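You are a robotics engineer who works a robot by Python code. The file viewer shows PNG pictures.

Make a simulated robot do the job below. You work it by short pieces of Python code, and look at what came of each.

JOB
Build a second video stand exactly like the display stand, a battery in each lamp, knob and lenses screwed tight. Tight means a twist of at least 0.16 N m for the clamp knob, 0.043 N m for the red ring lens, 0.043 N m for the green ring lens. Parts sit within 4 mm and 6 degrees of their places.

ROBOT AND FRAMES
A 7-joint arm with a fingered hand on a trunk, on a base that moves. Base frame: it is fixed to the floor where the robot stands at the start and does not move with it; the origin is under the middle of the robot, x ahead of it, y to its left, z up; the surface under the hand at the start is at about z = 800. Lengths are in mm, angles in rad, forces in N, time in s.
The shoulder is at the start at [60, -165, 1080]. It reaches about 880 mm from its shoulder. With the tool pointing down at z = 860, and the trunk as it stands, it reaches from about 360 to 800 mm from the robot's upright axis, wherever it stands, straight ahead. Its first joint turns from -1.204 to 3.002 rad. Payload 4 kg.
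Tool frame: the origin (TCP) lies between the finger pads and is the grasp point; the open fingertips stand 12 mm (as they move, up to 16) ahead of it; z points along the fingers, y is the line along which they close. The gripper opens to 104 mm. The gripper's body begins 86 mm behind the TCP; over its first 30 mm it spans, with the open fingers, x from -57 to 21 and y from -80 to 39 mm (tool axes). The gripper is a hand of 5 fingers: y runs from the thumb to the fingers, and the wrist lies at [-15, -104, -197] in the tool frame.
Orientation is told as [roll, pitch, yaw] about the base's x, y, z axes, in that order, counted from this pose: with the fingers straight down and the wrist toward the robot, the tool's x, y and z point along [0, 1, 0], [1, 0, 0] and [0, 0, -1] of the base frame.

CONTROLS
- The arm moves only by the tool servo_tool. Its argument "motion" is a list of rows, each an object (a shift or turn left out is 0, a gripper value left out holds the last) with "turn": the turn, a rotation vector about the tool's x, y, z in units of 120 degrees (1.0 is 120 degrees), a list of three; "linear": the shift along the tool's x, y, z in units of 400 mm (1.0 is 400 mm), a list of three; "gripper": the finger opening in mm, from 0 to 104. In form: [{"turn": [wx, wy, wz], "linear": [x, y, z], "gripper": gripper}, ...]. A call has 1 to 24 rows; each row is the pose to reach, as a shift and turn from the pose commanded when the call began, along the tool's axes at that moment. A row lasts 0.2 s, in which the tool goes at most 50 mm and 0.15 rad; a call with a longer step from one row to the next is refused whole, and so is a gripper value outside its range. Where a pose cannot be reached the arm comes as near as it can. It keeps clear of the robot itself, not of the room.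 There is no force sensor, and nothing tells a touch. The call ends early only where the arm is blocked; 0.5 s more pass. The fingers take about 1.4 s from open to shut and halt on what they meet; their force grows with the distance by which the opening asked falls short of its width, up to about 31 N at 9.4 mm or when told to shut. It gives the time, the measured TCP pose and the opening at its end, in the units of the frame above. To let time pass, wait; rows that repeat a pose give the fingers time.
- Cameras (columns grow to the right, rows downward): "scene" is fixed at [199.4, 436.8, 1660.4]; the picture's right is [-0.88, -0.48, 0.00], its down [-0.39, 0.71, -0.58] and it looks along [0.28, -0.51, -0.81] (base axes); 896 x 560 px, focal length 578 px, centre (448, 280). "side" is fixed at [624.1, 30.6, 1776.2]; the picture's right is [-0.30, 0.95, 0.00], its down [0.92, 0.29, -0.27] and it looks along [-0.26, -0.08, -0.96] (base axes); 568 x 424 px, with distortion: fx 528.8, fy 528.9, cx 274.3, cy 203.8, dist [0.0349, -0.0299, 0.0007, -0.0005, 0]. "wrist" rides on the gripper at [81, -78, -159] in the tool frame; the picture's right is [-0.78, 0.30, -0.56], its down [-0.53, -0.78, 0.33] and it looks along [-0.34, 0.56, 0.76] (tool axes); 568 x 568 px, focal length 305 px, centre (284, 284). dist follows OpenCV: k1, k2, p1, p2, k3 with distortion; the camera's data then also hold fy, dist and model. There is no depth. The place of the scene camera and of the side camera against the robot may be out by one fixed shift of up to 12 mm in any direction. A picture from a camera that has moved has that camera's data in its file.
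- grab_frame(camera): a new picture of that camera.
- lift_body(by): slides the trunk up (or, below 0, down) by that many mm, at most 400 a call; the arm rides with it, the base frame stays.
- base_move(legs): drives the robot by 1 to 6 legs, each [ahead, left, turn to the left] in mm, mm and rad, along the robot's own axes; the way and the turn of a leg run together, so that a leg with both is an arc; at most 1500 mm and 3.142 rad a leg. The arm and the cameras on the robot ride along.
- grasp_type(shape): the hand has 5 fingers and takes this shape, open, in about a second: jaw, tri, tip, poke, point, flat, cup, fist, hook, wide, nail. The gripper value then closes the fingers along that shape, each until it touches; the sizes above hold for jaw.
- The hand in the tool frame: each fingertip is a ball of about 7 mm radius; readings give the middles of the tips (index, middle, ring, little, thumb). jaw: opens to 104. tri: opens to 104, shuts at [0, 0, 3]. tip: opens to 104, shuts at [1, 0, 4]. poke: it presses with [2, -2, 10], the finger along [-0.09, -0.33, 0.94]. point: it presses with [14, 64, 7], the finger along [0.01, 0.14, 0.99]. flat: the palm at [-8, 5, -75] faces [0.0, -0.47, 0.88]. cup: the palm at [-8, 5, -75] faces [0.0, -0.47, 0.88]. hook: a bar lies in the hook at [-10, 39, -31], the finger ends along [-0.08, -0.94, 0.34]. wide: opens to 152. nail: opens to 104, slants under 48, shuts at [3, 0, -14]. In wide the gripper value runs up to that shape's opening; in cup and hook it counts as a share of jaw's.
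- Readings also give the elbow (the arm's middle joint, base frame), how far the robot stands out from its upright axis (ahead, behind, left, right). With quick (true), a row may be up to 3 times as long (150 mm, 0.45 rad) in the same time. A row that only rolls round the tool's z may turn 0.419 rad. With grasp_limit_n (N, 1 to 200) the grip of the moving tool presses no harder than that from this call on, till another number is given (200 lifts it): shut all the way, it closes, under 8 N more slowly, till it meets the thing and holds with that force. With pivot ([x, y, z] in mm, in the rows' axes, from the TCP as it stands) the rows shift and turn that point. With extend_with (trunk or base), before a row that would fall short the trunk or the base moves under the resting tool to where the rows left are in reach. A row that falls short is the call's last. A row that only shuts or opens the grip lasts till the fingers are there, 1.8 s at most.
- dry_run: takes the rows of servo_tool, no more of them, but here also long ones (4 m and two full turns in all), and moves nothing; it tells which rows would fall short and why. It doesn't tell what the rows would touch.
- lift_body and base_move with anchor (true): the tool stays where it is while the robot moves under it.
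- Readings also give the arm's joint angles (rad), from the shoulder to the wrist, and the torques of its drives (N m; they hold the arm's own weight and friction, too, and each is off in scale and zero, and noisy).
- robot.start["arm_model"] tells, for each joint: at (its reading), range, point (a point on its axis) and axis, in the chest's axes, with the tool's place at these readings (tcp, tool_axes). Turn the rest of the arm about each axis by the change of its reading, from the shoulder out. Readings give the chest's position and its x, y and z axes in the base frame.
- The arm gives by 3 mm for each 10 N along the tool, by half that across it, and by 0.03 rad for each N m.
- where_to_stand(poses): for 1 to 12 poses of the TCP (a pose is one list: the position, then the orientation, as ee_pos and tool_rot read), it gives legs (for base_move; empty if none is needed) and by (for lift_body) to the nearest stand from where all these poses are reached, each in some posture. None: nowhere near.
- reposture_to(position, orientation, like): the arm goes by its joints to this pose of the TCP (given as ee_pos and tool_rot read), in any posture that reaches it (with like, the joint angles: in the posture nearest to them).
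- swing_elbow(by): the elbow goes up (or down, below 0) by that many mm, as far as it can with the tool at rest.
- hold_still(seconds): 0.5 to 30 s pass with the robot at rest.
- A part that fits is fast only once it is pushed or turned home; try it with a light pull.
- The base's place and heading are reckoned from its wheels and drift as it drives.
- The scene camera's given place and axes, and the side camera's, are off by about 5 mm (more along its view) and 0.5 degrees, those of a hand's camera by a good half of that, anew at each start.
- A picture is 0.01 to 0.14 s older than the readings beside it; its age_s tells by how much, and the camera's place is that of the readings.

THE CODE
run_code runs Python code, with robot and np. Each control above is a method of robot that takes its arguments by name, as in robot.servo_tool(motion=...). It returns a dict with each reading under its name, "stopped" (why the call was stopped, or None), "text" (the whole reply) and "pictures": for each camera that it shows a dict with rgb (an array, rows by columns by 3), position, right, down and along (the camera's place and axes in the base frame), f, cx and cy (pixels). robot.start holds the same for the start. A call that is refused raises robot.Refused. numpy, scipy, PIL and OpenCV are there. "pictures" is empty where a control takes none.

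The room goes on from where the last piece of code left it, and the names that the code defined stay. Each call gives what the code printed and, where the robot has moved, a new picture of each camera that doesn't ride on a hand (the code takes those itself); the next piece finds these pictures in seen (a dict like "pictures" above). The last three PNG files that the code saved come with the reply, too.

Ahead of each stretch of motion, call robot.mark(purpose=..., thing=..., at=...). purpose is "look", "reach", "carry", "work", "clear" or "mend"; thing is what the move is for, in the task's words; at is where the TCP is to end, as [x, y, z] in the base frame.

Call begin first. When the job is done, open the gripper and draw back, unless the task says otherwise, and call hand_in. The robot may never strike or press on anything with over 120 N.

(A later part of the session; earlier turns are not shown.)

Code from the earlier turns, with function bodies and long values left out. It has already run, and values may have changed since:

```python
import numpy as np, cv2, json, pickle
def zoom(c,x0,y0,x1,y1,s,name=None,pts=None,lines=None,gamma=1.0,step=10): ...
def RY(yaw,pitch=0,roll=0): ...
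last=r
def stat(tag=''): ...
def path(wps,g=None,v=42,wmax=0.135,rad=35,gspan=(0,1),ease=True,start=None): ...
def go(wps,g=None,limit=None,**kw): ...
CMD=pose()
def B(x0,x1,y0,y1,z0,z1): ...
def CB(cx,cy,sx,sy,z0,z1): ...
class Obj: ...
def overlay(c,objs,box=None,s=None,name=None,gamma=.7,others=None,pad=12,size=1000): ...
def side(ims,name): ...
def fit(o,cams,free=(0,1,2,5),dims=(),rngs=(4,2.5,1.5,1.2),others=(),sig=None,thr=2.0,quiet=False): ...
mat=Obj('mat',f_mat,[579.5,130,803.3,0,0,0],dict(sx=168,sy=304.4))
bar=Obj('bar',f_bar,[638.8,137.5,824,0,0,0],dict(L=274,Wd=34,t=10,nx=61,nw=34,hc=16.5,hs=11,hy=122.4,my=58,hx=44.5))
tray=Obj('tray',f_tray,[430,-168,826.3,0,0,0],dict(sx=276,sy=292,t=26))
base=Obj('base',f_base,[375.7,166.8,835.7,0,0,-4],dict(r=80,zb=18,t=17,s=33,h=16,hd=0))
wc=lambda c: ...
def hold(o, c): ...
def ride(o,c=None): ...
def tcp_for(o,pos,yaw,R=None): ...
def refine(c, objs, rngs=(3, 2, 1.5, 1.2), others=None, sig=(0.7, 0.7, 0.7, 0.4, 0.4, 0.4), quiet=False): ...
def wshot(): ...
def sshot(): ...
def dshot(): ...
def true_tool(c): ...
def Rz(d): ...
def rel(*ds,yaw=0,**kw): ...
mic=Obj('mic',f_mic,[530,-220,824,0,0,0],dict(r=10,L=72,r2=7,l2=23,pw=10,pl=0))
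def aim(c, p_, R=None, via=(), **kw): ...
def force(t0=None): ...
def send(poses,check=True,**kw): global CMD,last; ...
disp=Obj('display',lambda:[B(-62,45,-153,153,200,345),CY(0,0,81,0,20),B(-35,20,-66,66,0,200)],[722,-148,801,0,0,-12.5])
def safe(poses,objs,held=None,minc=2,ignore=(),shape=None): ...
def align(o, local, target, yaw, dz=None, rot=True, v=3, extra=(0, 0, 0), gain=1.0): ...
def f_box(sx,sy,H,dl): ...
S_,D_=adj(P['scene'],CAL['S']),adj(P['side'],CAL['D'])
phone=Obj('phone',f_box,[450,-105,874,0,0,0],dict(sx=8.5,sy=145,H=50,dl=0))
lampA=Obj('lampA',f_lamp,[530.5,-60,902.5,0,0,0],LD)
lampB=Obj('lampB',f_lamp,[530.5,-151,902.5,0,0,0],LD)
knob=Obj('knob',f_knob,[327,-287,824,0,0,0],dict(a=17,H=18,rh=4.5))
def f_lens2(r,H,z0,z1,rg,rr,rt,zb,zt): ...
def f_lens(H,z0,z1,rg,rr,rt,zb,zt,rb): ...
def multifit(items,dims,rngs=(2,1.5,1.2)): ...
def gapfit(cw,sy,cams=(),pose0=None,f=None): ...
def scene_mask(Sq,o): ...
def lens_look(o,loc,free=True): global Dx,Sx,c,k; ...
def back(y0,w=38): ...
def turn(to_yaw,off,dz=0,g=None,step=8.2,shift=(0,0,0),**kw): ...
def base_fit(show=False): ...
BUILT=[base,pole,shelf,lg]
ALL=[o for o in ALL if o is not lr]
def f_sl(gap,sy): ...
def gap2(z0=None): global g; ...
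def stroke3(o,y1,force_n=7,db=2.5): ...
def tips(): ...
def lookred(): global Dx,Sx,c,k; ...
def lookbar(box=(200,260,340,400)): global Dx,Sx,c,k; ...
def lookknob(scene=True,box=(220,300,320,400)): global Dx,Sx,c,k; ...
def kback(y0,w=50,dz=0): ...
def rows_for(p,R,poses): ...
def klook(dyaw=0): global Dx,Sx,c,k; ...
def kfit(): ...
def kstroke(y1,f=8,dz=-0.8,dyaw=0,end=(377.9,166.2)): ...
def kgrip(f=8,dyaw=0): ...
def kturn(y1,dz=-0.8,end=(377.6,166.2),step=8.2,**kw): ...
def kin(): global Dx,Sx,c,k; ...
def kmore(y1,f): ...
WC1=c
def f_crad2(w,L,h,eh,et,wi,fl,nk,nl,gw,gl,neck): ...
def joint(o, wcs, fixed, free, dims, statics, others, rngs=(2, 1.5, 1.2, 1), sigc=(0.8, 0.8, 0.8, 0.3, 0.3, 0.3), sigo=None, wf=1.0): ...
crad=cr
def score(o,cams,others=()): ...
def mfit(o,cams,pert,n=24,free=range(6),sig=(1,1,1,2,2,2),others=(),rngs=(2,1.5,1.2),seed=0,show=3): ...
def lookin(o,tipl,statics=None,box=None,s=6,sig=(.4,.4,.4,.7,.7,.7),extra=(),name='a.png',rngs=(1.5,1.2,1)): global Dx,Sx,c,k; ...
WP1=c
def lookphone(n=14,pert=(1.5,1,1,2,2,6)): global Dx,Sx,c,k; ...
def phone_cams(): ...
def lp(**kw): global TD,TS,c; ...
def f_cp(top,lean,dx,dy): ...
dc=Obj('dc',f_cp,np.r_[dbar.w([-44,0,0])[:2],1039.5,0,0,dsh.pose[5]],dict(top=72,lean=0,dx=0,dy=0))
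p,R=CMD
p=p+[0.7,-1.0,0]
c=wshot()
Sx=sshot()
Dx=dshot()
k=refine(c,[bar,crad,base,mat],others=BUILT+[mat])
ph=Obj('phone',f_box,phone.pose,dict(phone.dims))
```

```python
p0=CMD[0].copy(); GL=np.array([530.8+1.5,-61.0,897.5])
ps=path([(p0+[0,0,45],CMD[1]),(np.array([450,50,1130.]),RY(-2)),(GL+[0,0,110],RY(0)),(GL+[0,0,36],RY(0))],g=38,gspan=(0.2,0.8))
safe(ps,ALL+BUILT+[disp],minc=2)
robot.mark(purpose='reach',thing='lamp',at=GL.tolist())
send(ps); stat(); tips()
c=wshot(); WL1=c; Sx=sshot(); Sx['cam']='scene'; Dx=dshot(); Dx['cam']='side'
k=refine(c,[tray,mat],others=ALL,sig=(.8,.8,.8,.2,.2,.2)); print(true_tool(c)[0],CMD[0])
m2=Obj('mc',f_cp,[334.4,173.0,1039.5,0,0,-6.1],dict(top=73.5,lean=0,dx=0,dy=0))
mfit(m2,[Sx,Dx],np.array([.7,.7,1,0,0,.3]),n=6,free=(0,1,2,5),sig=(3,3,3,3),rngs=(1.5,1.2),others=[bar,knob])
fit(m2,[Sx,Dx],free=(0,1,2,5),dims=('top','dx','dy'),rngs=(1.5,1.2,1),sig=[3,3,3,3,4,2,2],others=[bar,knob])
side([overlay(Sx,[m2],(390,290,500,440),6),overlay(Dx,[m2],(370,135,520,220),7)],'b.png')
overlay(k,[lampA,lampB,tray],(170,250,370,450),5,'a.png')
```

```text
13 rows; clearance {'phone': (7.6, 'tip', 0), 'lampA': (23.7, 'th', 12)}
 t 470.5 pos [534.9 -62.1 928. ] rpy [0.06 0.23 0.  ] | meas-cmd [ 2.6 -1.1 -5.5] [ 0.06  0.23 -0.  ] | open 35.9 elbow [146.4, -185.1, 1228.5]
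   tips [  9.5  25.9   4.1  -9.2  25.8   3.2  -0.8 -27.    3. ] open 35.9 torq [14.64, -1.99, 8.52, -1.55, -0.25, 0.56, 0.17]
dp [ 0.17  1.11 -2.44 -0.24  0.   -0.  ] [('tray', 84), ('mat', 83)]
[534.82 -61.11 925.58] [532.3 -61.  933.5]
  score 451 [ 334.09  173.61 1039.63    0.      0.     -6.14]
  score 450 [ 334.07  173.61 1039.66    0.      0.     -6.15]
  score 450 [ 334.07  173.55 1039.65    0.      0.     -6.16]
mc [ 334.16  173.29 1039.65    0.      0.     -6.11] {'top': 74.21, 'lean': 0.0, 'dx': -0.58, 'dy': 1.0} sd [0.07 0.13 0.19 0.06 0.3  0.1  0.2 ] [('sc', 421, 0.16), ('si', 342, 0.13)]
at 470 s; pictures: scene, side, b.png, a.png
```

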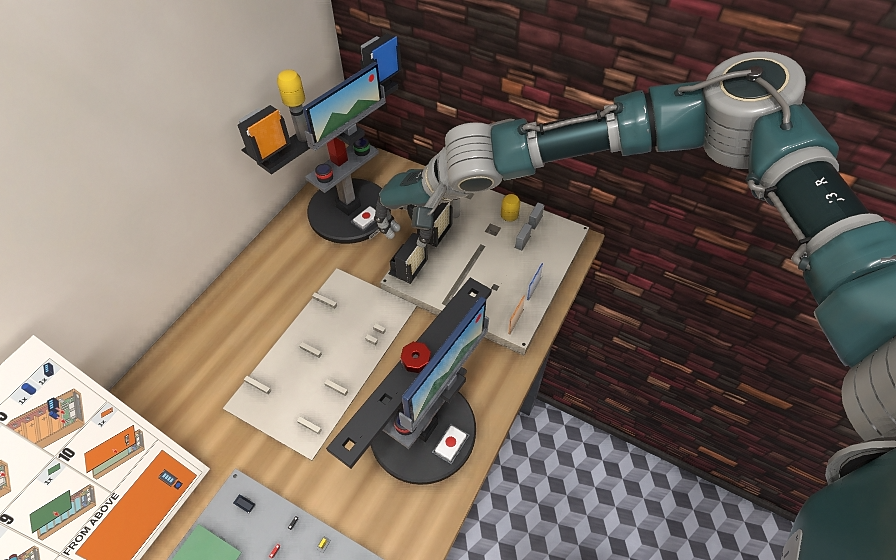

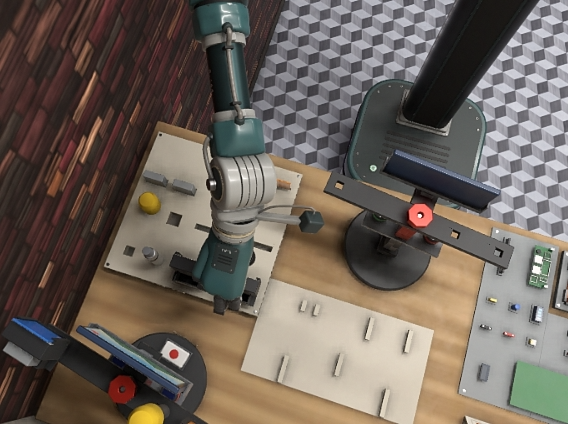

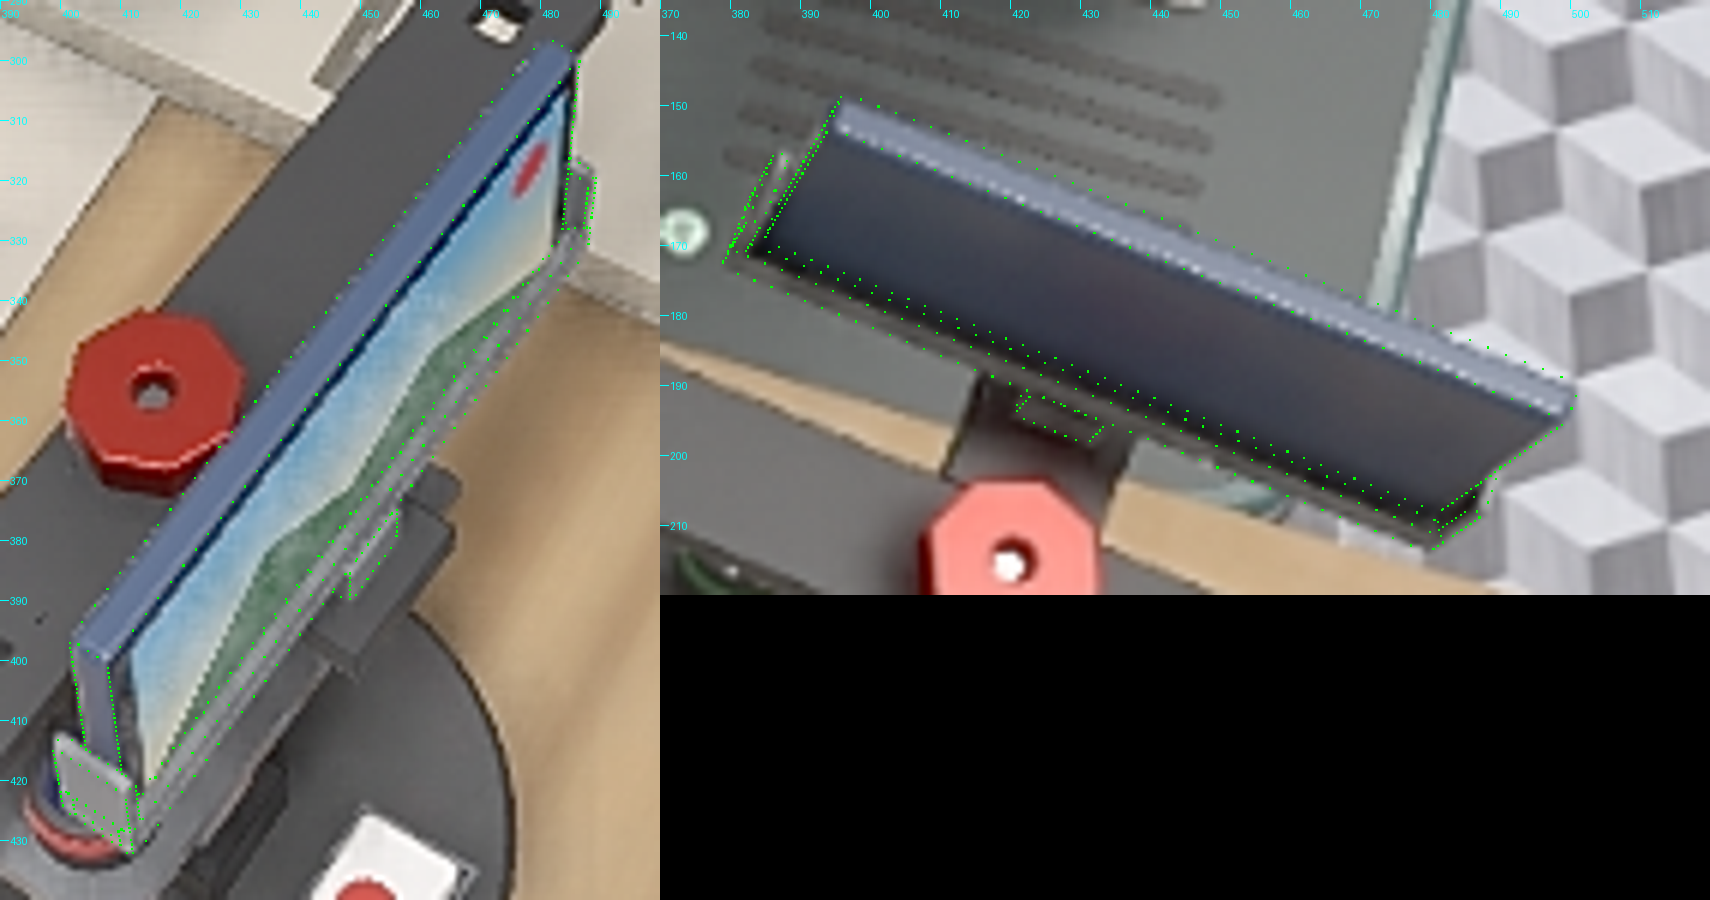

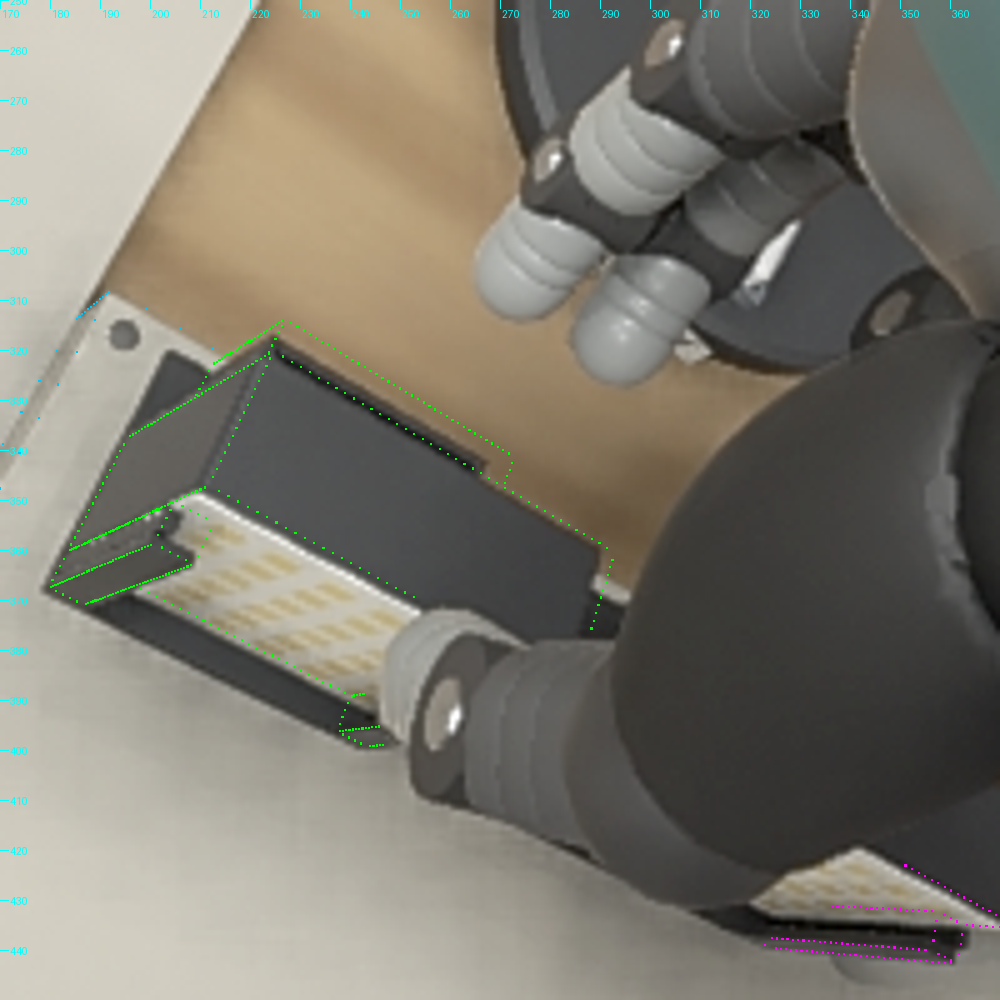

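```python
phone.pose[:]=[333.9,173.8,1112.3,0,0,-6.1]
def f_lamp2(bt,lt,w,H,ft,fd,lp_,rs,rl,rh,pd,pw,ph,wt,nx,nk,nl,gw,gl,neck):
    x0=-bt/2; xf=x0-lt-fd
    pr=[B(x0,bt/2,-w/2,w/2,-H+ft,0),B(x0-lt,x0,-w/2+.6,w/2-.6,-H+ft,-.3),B(xf,bt/2+pd,-w/2,w/2,-H,-H+ft)]
    for s in (1,-1):
        a,b=sorted((s*w/2,s*(w/2-rs))); pr.append(B(xf+lp_,x0-lt,a,b,-H+ft,-H+rh))
        a,b=sorted((s*w/2,s*(w/2-rl))); pr.append(B(xf,xf+lp_,a,b,-H+ft,-H+rh))
        a,b=sorted((s*pw/2,s*(pw/2-wt))); pr.append(B(bt/2,bt/2+pd-wt,a,b,-H+ft,-H+ph))
    pr.append(B(bt/2+pd-wt,bt/2+pd,-pw/2,pw/2,-H+ft,-H+ph))
    pr.append(CB(nx,0,nk,nk,-H-nl,-H))
    if neck: pr.append(CB(nx,0,gw,gw,-H-nl-gl,-H-nl))
    return pr
LD=dict(bt=18,lt=2,w=59,H=62,ft=3,fd=6,lp_=2,rs=2.5,rl=7,rh=50,pd=16.5,pw=43,ph=33,wt=2.5,nx=0,nk=16,nl=16,gw=9.8,gl=16.7,neck=0)
LA=Obj('lampA',f_lamp2,[531.3,-61.3,902,0,0,0],dict(LD))
k1=wc(WP1); k2=wc(WC1)
side([overlay(k,[LA],(172,305,292,405),8,gamma=.55),overlay(k1,[LA],(180,180,295,290),7,gamma=.55)],'a.png')
side([overlay(S_,[LA],(385,228,432,288),15,gamma=.55),overlay(D_,[LA],(216,262,266,310),18,gamma=.55)],'b.png')
```

```text
at 470 s; pictures: a.png, b.png
```

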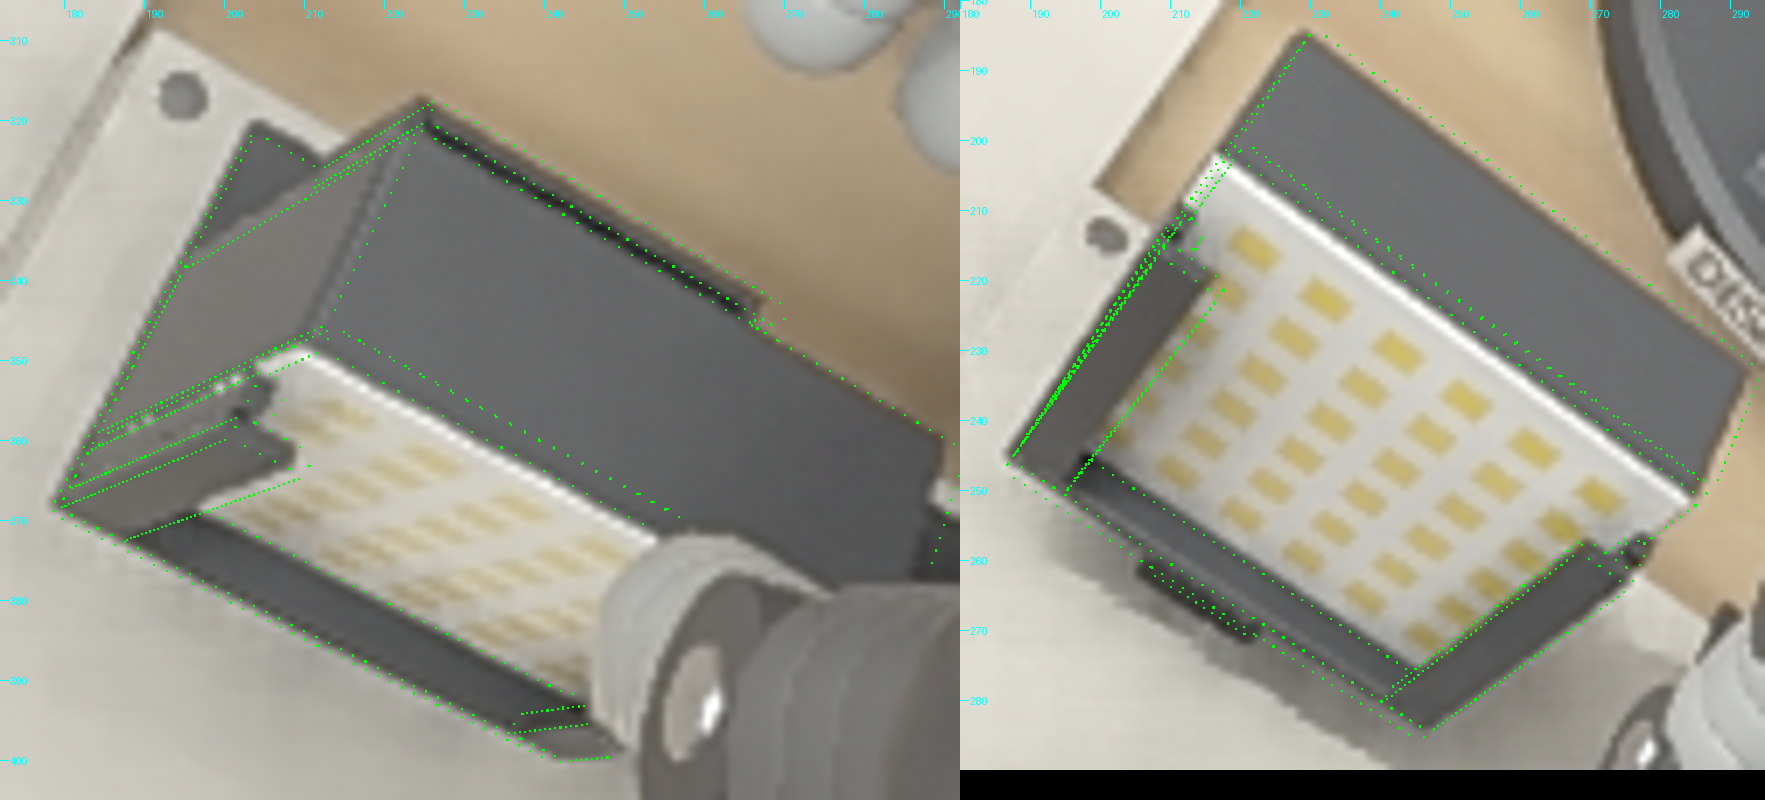

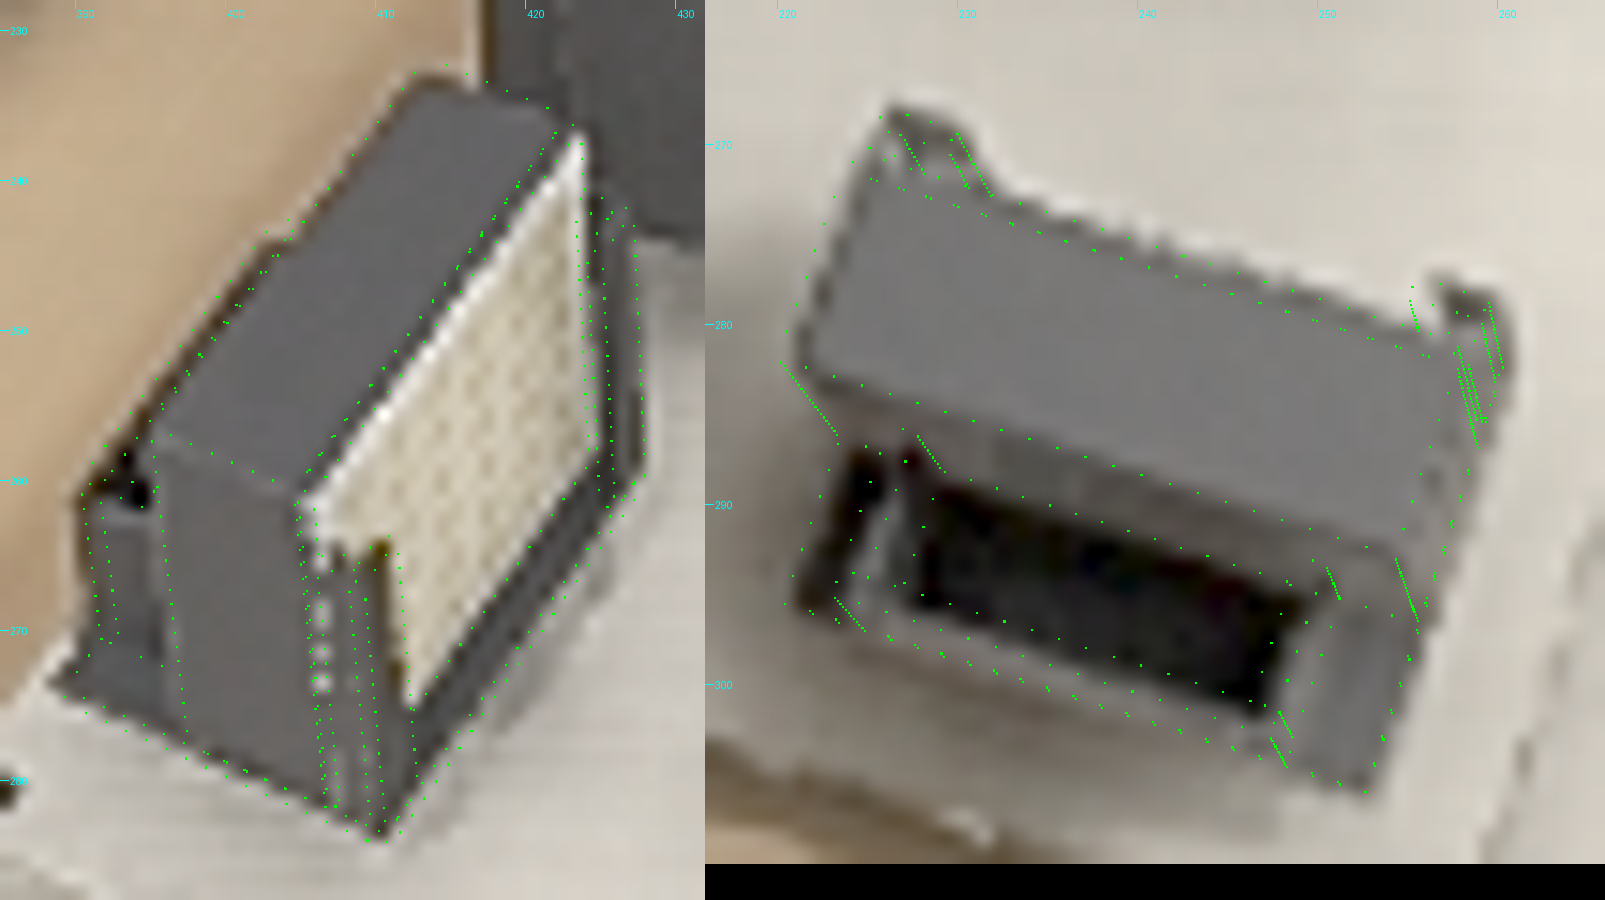

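```python
LA.dims.update(bt=19,lt=1,w=58.5,H=61,rh=50); LA.pose[:]=[530.6,-60.5,902,0,0,0]
oth=[o for o in ALL if o is not lampA]
for it in range(2):
    ks=joint(LA,[c,WP1,WC1],[S_,D_],(0,1,2,5),('bt','lt','w','H','ft','fd','lp_','rs','rl','rh','pd','pw','ph','wt','nk'),[tray,mat],oth,sigc=(.8,.8,.8,.2,.2,.2),rngs=(1.5,1.2,1),sigo=[2,2,2,1]+[1.5]*15)
    LA.dims['nl']=LA.pose[2]-LA.dims['H']-824
k,k1,k2=ks; print(LA.dims['nl'],true_tool(c)[0])
side([overlay(k,[LA],(172,305,292,405),8,gamma=.55),overlay(k1,[LA],(180,180,295,290),7,gamma=.55)],'a.png')
side([overlay(S_,[LA],(385,228,432,288),15,gamma=.55),overlay(D_,[LA],(216,262,266,310),18,gamma=.55)],'b.png')
```

```text
dp [ 0.78  0.13 -3.32  0.22  0.32 -0.04]
dp [ 0.58  0.32 -0.03  0.29  0.46  0.12]
dp [ 0.83  0.07 -0.77  0.27  0.54  0.11]
lampA [529.98 -60.48 902.41   0.     0.    -0.28] {'bt': 20.25, 'lt': -0.12, 'w': 59.41, 'H': 58.81, 'ft': 0.03, 'fd': 6.06, 'lp_': -0.01, 'rs': 2.39, 'rl': 6.93, 'rh': 50.48, 'pd': 17.66, 'pw': 42.15, 'ph': 26.0, 'wt': 1.94, 'nk': 17.18}
dp [ 0.88 -0.1  -3.37  0.34  0.42 -0.06]
dp [0.57 0.29 0.01 0.31 0.49 0.11]
dp [ 0.86  0.03 -0.74  0.28  0.56  0.11]
lampA [530.04 -60.51 902.38   0.     0.    -0.29] {'bt': 20.24, 'lt': -0.11, 'w': 59.39, 'H': 58.67, 'ft': -0.09, 'fd': 6.17, 'lp_': 0.0, 'rs': 2.39, 'rl': 6.93, 'rh': 50.62, 'pd': 17.61, 'pw': 42.07, 'ph': 25.83, 'wt': 1.94, 'nk': 16.69}
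19.717069006591032 [535.52 -62.32 924.65]
at 470 s; pictures: a.png, b.png
```

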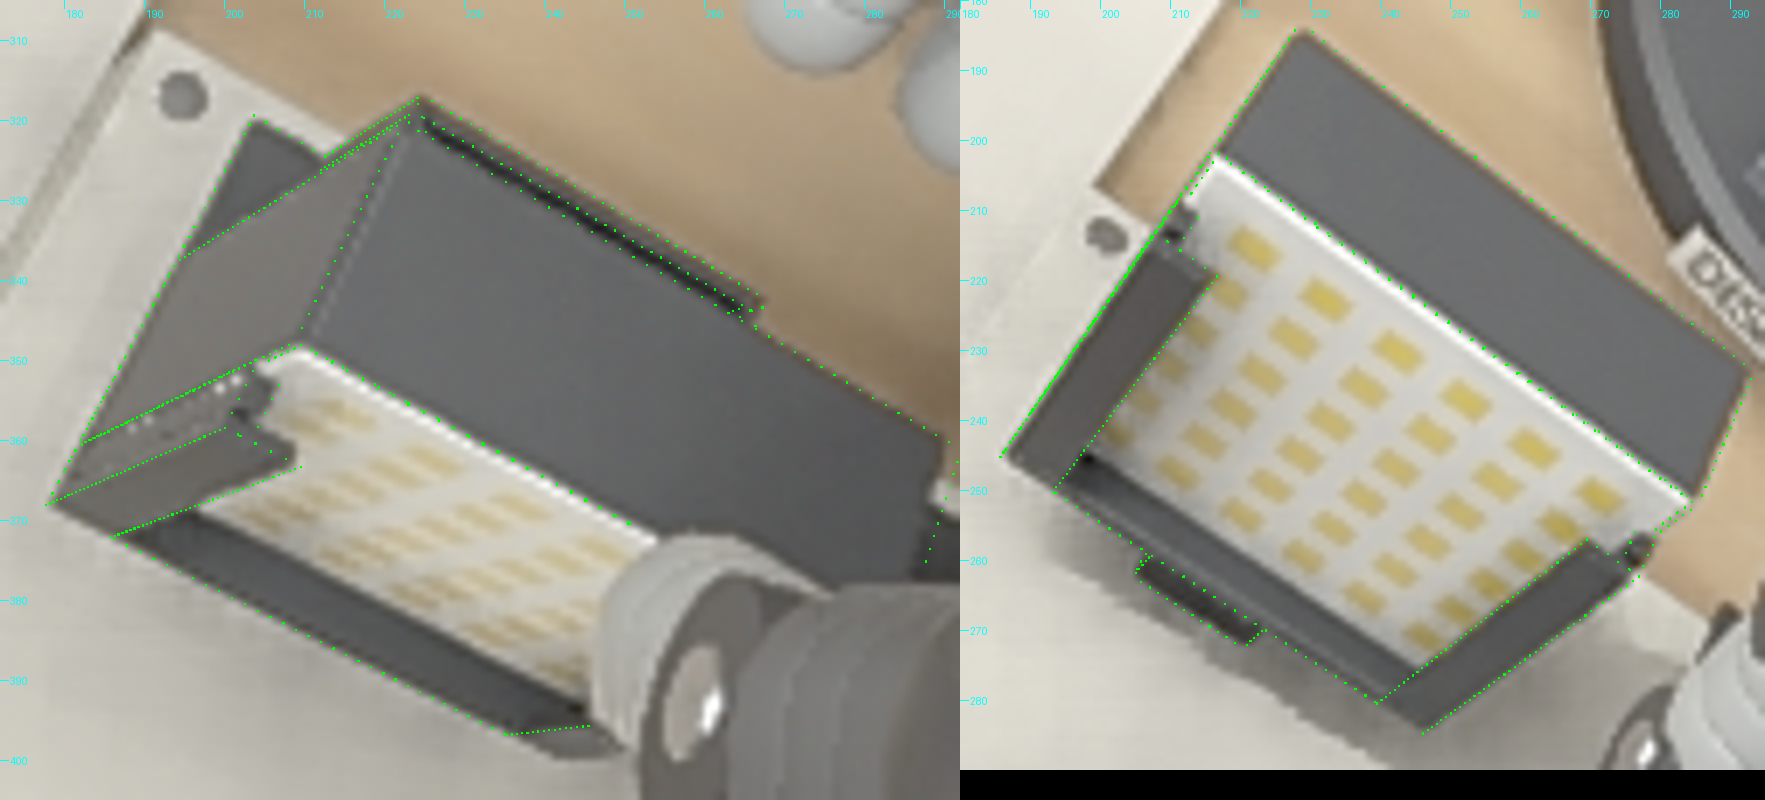

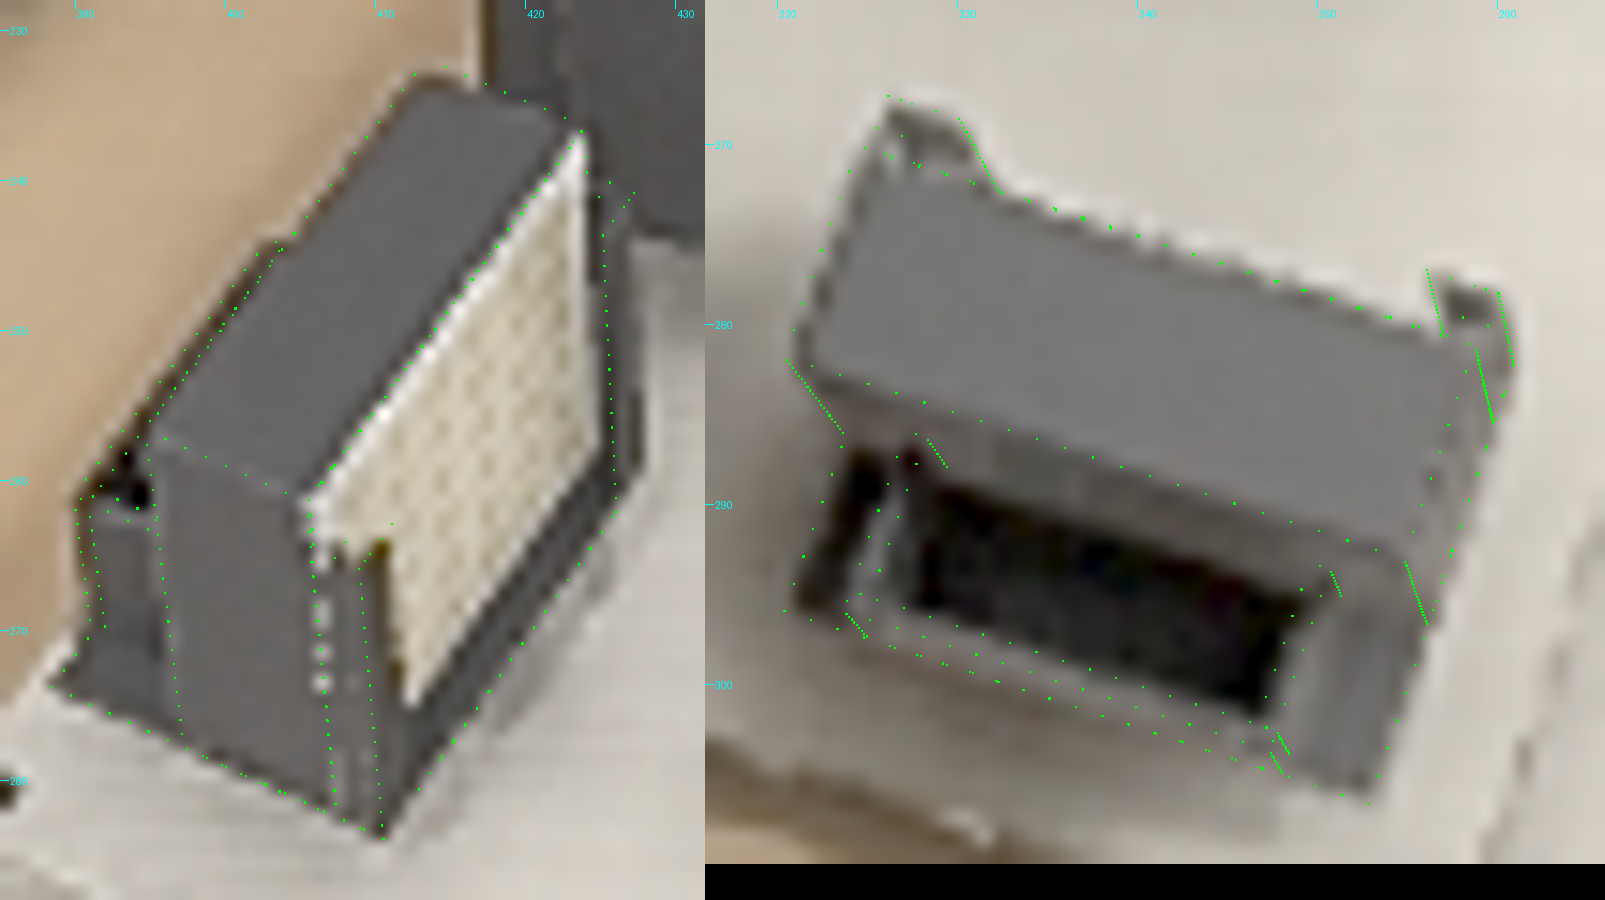

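```python
def f_lamp3(bt,w,H,fd,rs,rl,rh,pd,pw,ph,wt,nx,nk,nl,gw,gl,neck):
    x0=-bt/2; xf=x0-fd
    pr=[B(x0,bt/2,-w/2,w/2,-H,0),B(xf,x0,-w/2,w/2,-H,-H+.1),B(bt/2,bt/2+pd,-w/2,w/2,-H,-H+.1)]
    for s in (1,-1):
        a,b=sorted((s*w/2,s*(w/2-rs))); pr.append(B(xf+.1,x0,a,b,-H,-H+rh))
        a,b=sorted((s*w/2,s*(w/2-rl))); pr.append(B(xf,xf+.1,a,b,-H,-H+rh))
        a,b=sorted((s*pw/2,s*(pw/2-wt))); pr.append(B(bt/2,bt/2+pd-.1,a,b,-H,-H+ph))
    pr.append(B(bt/2+pd-wt,bt/2+pd,-pw/2+.1,pw/2-.1,-H,-H+ph))
    pr.append(CB(nx,0,nk,nk,-H-nl,-H))
    if neck: pr.append(CB(nx,0,gw,gw,-H-nl-gl,-H-nl))
    return pr
LD={k_:float(LA.dims[k_]) for k_ in ('bt','w','H','fd','rs','rl','rh','pd','pw','ph','wt','nx','nk','nl','gw','gl','neck')}
A_=Obj('lampA',f_lamp3,[530.04,-60.5,902.4,0,0,-0.2],dict(LD)); B_=Obj('lampB',f_lamp3,[530.04,-151.5,902.4,0,0,0],dict(LD))
ALL[ALL.index(lampA)]=A_; ALL[ALL.index(lampB)]=B_; lampA,lampB=A_,B_
fit(lampB,[S_,D_],free=(0,1,5),rngs=(2,1.5,1.2),others=[lampA,mic]); a2=Obj('a',f_lamp3,lampA.pose,dict(LD)); fit(a2,[S_,D_],free=(0,1,5),rngs=(2,1.5,1.2),others=[lampB])
TS_=(.8,.8,.8,.2,.2,.2)
def pick(o,G,R,w,f,statics,v=16,db=1.3,lift=(8,40),thing='',at=None):
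    global c,k
    aim(c,G,R,v=v)
    c=wshot(); k=refine(c,[o]+statics,others=ALL,sig=TS_); tt=true_tool(c); d=G-tt[0]; print('at',tt[0],'left',d); d=d if np.linalg.norm(d)>db else d*0
    p=CMD[0]+d
    send([(p,CMD[1],w),(p,CMD[1],0)],grasp_limit_n=f); tips()
    c=wshot(); k=refine(c,statics,others=ALL,sig=TS_,quiet=True); fit(o,[k],free=range(6),rngs=(2.5,1.5,1.2),sig=[.7,.7,.3,1,1,2],others=[x for x in ALL if x is not o]); hold(o,c)
    robot.mark(purpose='carry',thing=thing,at=[float(x) for x in at])
    rel(*[(0,0,z) for z in lift],v=12); tips()
HA=bar.w([0,121.93,0]); HB=bar.w([0,-121.93,0]); print(HA,HB)
pick(lampA,np.array([531.4,-60.5,897.3]),RY(0),30,12,[tray,mat],thing='lamp',at=HA+[1.4,0,73])
c=wshot(); Sx=sshot(); Sx['cam']='scene'; Dx=dshot(); Dx['cam']='side'; lampA.dims['neck']=1; ride(lampA,c); k=refine(c,[tray,mat],others=ALL,sig=TS_); ride(lampA,c)
mfit(lampA,[k],np.array([.7,.7,.7,1,1,2]),n=10); hold(lampA,c)
side([overlay(k,[lampA],(190,290,310,410),8,gamma=.55),overlay(Sx,[lampA],(375,215,445,295),10,gamma=.55)],'a.png')
```

```text
lampB [ 530.29 -149.88  902.4     0.      0.      0.06] {'bt': 20.24, 'w': 59.39, 'H': 58.67, 'fd': 6.17, 'rs': 2.39, 'rl': 6.93, 'rh': 50.62, 'pd': 17.61, 'pw': 42.07, 'ph': 25.83, 'wt': 1.94, 'nx': 0.0, 'nk': 16.69, 'nl': 19.72, 'gw': 9.8, 'gl': 16.7, 'neck': 0.0} sd [0.06 0.12 0.16] [('sc', 344, 0.16), ('si', 497, 0.13)]
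a [530.24 -60.08 902.4    0.     0.    -0.14] {'bt': 20.24, 'w': 59.39, 'H': 58.67, 'fd': 6.17, 'rs': 2.39, 'rl': 6.93, 'rh': 50.62, 'pd': 17.61, 'pw': 42.07, 'ph': 25.83, 'wt': 1.94, 'nx': 0.0, 'nk': 16.69, 'nl': 19.72, 'gw': 9.8, 'gl': 16.7, 'neck': 0.0} sd [0.07 0.09 0.17] [('sc', 449, 0.18), ('si', 512, 0.19)]
[ 392.72  288.68 1024.3 ] [ 363.85   46.54 1024.3 ]
 t 471.8 pos [529.4 -59.5 903.9] rpy [-0.06 -0.4  -0.11] | meas-cmd [ 1.22 -0.32 -2.25] [ 0.33  0.27 -0.23] | open 35.9 elbow [146.1, -182.3, 1219.4]
dp [ 0.98  0.19 -2.39  0.44  0.72 -0.  ] [('lampA', 702), ('tray', 66), ('mat', 85)]
at [530.9  -58.85 900.9 ] left [ 0.5  -1.65 -3.6 ]
   tips [  8.9  15.4   4.   -8.7  15.8   3.6  -0.1 -15.6   2.8] open 19.4 torq [14.76, -1.21, 8.38, -1.29, -0.39, 0.55, 0.22]
lampA [529.59 -59.35 904.05  -0.8   -0.39  -0.26] {'bt': 20.24, 'w': 59.39, 'H': 58.67, 'fd': 6.17, 'rs': 2.39, 'rl': 6.93, 'rh': 50.62, 'pd': 17.61, 'pw': 42.07, 'ph': 25.83, 'wt': 1.94, 'nx': 0.0, 'nk': 16.69, 'nl': 19.72, 'gw': 9.8, 'gl': 16.7, 'neck': 0.0} sd [0.22 0.17 0.46 0.12 0.11 0.08] [('wr', 717, 0.15)]
in hand lampA [ 1.2  -1.92 -4.24] [-0.79 -0.8  -0.17]
 t 474.8 pos [530.9 -62.4 942.2] rpy [ 0.06 -0.34 -0.11] | meas-cmd [ 2.23 -1.57 -0.35] [ 0.45  0.33 -0.23] | open 17.5 elbow [139.1, -187.9, 1231.5]
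   tips [  8.9  15.4   4.   -8.7  15.8   3.6  -0.1 -15.6   2.8] open 17.5 torq [14.78, -1.3, 8.54, -1.02, -0.36, 0.54, 0.2]
dp [ 0.72  0.39 -2.48 -0.4   0.01  0.  ] [('tray', 89), ('mat', 84)]
  score 498 [529.51 -60.06 943.13  -2.09  -0.59   0.24]
  score 498 [529.49 -60.05 943.17  -2.09  -0.59   0.24]
  score 498 [529.48 -60.04 943.2   -2.1   -0.6    0.24]
in hand lampA [ 1.23 -2.09 -4.13] [-1.72 -0.22  0.31]
at 475 s; pictures: scene, side, a.png
```

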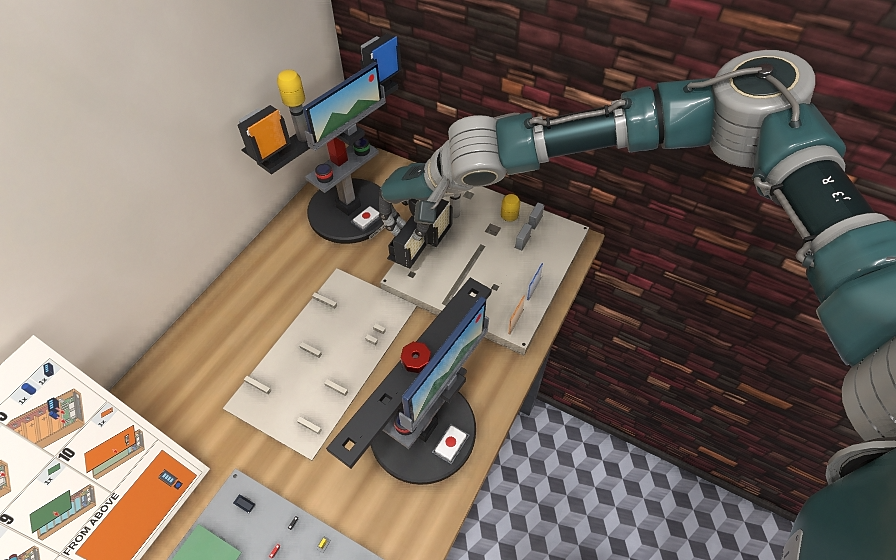

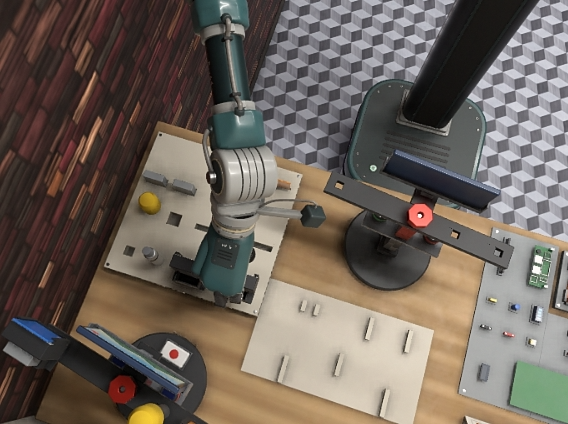

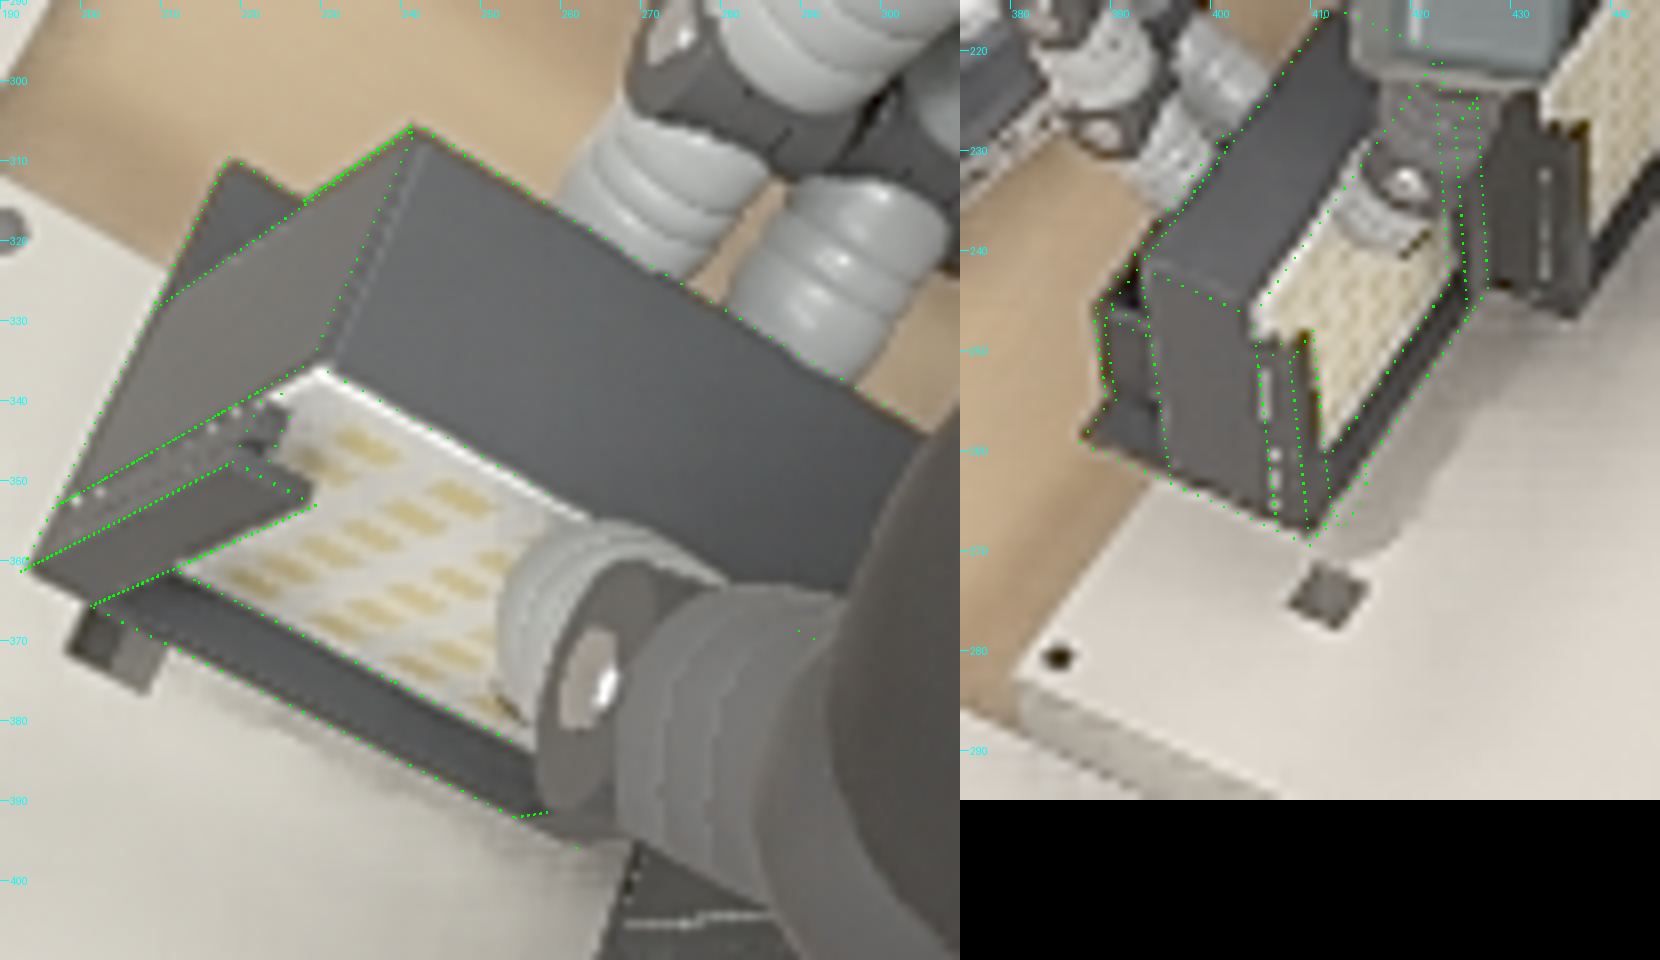

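```python
import inspect
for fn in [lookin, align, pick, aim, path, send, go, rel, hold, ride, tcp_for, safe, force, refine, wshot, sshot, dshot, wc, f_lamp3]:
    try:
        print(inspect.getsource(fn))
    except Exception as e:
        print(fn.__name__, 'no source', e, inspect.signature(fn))
print(LD)
print(CMD)
print({k:v for k,v in last.items() if k not in ('pictures','text')})
```

```text
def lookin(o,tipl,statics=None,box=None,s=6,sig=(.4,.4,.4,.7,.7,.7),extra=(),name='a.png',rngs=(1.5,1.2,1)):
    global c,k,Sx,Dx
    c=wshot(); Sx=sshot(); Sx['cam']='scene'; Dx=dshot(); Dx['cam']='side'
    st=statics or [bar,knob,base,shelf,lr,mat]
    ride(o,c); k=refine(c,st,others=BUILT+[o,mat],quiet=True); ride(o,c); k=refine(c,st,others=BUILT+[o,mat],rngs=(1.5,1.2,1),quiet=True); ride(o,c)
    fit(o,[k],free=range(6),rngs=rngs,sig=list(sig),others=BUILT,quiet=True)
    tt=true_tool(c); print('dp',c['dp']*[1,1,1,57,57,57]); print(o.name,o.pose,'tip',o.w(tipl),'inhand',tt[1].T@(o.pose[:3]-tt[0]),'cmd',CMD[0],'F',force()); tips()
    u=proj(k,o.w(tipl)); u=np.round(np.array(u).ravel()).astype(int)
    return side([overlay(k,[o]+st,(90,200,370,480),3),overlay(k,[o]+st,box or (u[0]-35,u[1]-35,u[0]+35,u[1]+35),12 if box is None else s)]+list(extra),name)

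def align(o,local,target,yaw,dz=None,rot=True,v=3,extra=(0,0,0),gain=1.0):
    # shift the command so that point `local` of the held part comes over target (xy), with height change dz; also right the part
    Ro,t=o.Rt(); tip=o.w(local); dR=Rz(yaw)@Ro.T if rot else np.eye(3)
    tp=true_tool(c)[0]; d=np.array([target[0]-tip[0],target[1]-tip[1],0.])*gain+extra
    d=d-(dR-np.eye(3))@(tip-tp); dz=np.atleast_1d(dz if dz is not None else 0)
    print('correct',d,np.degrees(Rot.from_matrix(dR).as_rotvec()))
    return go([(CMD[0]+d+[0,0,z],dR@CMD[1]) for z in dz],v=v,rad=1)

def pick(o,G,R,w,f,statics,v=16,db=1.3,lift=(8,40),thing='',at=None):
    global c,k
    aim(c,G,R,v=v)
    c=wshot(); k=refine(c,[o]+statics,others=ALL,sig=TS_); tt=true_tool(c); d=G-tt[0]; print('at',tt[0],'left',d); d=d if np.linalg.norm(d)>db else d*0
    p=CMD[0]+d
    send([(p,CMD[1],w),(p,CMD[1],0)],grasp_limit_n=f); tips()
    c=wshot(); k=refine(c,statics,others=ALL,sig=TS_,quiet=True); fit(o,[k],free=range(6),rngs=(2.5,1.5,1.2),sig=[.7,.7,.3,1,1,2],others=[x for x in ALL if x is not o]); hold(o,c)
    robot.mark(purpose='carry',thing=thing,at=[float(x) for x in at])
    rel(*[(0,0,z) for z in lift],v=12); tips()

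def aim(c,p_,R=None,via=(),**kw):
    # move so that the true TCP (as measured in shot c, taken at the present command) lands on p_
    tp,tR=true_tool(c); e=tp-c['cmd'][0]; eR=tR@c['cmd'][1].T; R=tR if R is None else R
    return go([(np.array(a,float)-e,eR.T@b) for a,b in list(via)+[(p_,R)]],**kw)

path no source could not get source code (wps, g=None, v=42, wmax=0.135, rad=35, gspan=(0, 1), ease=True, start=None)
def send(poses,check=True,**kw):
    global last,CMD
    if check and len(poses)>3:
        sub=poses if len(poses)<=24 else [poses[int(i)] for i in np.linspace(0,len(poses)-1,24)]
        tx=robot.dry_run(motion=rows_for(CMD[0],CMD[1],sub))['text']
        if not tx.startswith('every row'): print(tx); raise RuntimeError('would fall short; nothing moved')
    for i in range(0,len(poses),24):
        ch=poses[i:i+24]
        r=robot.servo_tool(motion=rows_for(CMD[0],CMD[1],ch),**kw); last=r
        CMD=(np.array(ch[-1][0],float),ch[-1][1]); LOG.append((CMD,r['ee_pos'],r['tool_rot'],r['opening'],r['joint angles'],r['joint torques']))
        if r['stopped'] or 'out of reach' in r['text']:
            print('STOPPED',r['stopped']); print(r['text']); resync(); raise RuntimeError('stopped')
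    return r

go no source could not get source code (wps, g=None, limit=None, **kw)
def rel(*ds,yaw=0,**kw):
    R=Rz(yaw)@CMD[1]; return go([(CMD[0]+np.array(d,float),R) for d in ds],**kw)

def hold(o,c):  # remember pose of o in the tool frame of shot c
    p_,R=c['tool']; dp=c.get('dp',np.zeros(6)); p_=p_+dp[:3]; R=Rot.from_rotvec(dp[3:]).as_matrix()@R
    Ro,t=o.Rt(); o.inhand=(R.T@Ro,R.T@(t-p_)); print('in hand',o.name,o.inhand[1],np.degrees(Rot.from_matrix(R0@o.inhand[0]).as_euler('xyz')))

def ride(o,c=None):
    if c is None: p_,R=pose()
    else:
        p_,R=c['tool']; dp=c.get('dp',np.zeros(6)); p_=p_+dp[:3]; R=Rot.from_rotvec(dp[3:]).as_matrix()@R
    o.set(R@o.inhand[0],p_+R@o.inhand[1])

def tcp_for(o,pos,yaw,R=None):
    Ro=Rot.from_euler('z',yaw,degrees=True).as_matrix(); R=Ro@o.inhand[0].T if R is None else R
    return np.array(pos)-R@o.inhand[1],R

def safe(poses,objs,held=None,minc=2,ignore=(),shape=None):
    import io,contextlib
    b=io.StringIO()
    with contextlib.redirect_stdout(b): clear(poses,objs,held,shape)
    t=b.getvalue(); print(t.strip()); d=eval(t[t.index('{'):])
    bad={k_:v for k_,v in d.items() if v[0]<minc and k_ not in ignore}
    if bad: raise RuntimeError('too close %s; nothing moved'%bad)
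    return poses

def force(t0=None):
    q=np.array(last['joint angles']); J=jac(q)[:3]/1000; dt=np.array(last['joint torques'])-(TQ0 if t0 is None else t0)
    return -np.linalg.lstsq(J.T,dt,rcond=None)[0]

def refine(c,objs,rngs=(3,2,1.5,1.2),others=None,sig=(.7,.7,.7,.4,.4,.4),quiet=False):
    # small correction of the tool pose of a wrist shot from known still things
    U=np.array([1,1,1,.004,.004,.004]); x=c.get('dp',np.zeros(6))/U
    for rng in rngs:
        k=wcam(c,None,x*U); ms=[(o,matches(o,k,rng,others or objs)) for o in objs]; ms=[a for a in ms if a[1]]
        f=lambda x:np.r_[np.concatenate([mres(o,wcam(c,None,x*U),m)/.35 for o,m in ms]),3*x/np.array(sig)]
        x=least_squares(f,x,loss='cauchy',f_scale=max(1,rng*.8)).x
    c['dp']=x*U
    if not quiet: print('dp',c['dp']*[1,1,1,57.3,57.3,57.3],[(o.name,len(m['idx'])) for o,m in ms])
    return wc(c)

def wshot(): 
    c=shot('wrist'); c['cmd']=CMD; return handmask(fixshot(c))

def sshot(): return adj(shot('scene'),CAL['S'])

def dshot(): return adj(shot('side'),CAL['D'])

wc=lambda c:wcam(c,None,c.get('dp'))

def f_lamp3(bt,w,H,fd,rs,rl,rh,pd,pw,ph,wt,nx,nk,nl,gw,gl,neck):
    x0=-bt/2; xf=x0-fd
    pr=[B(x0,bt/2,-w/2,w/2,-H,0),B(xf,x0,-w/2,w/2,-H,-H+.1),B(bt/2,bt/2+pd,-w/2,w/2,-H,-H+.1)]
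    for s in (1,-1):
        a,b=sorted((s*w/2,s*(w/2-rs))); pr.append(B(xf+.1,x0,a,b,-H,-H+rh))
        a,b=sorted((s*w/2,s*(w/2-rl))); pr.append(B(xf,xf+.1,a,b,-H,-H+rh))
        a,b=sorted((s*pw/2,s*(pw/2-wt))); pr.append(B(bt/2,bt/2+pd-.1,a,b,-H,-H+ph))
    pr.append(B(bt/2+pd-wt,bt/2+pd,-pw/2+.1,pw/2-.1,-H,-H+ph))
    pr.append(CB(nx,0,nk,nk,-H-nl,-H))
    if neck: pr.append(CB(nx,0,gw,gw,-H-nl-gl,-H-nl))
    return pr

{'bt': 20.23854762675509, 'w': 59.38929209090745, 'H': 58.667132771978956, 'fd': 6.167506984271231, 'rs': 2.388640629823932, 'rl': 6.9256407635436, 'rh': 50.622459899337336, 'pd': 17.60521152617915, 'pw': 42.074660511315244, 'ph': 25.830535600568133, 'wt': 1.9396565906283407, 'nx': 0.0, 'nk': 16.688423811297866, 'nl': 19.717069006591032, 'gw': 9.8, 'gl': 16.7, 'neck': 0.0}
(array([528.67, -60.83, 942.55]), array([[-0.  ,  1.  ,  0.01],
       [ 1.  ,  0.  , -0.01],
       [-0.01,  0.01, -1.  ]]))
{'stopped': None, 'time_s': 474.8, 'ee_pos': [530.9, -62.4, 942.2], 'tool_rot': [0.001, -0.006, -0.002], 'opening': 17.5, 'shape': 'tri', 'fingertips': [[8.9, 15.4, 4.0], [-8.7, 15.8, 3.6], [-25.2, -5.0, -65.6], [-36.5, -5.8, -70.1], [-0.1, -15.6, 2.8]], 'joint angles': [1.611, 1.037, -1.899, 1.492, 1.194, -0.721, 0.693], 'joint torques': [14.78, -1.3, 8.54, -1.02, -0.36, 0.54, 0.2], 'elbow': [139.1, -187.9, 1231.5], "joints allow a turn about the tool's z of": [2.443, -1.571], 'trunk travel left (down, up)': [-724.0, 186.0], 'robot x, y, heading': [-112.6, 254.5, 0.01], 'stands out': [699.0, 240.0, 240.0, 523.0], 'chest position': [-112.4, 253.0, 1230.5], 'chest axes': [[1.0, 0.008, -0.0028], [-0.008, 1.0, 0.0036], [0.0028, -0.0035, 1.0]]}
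at 475 s; pictures: none, as the robot has not moved
```

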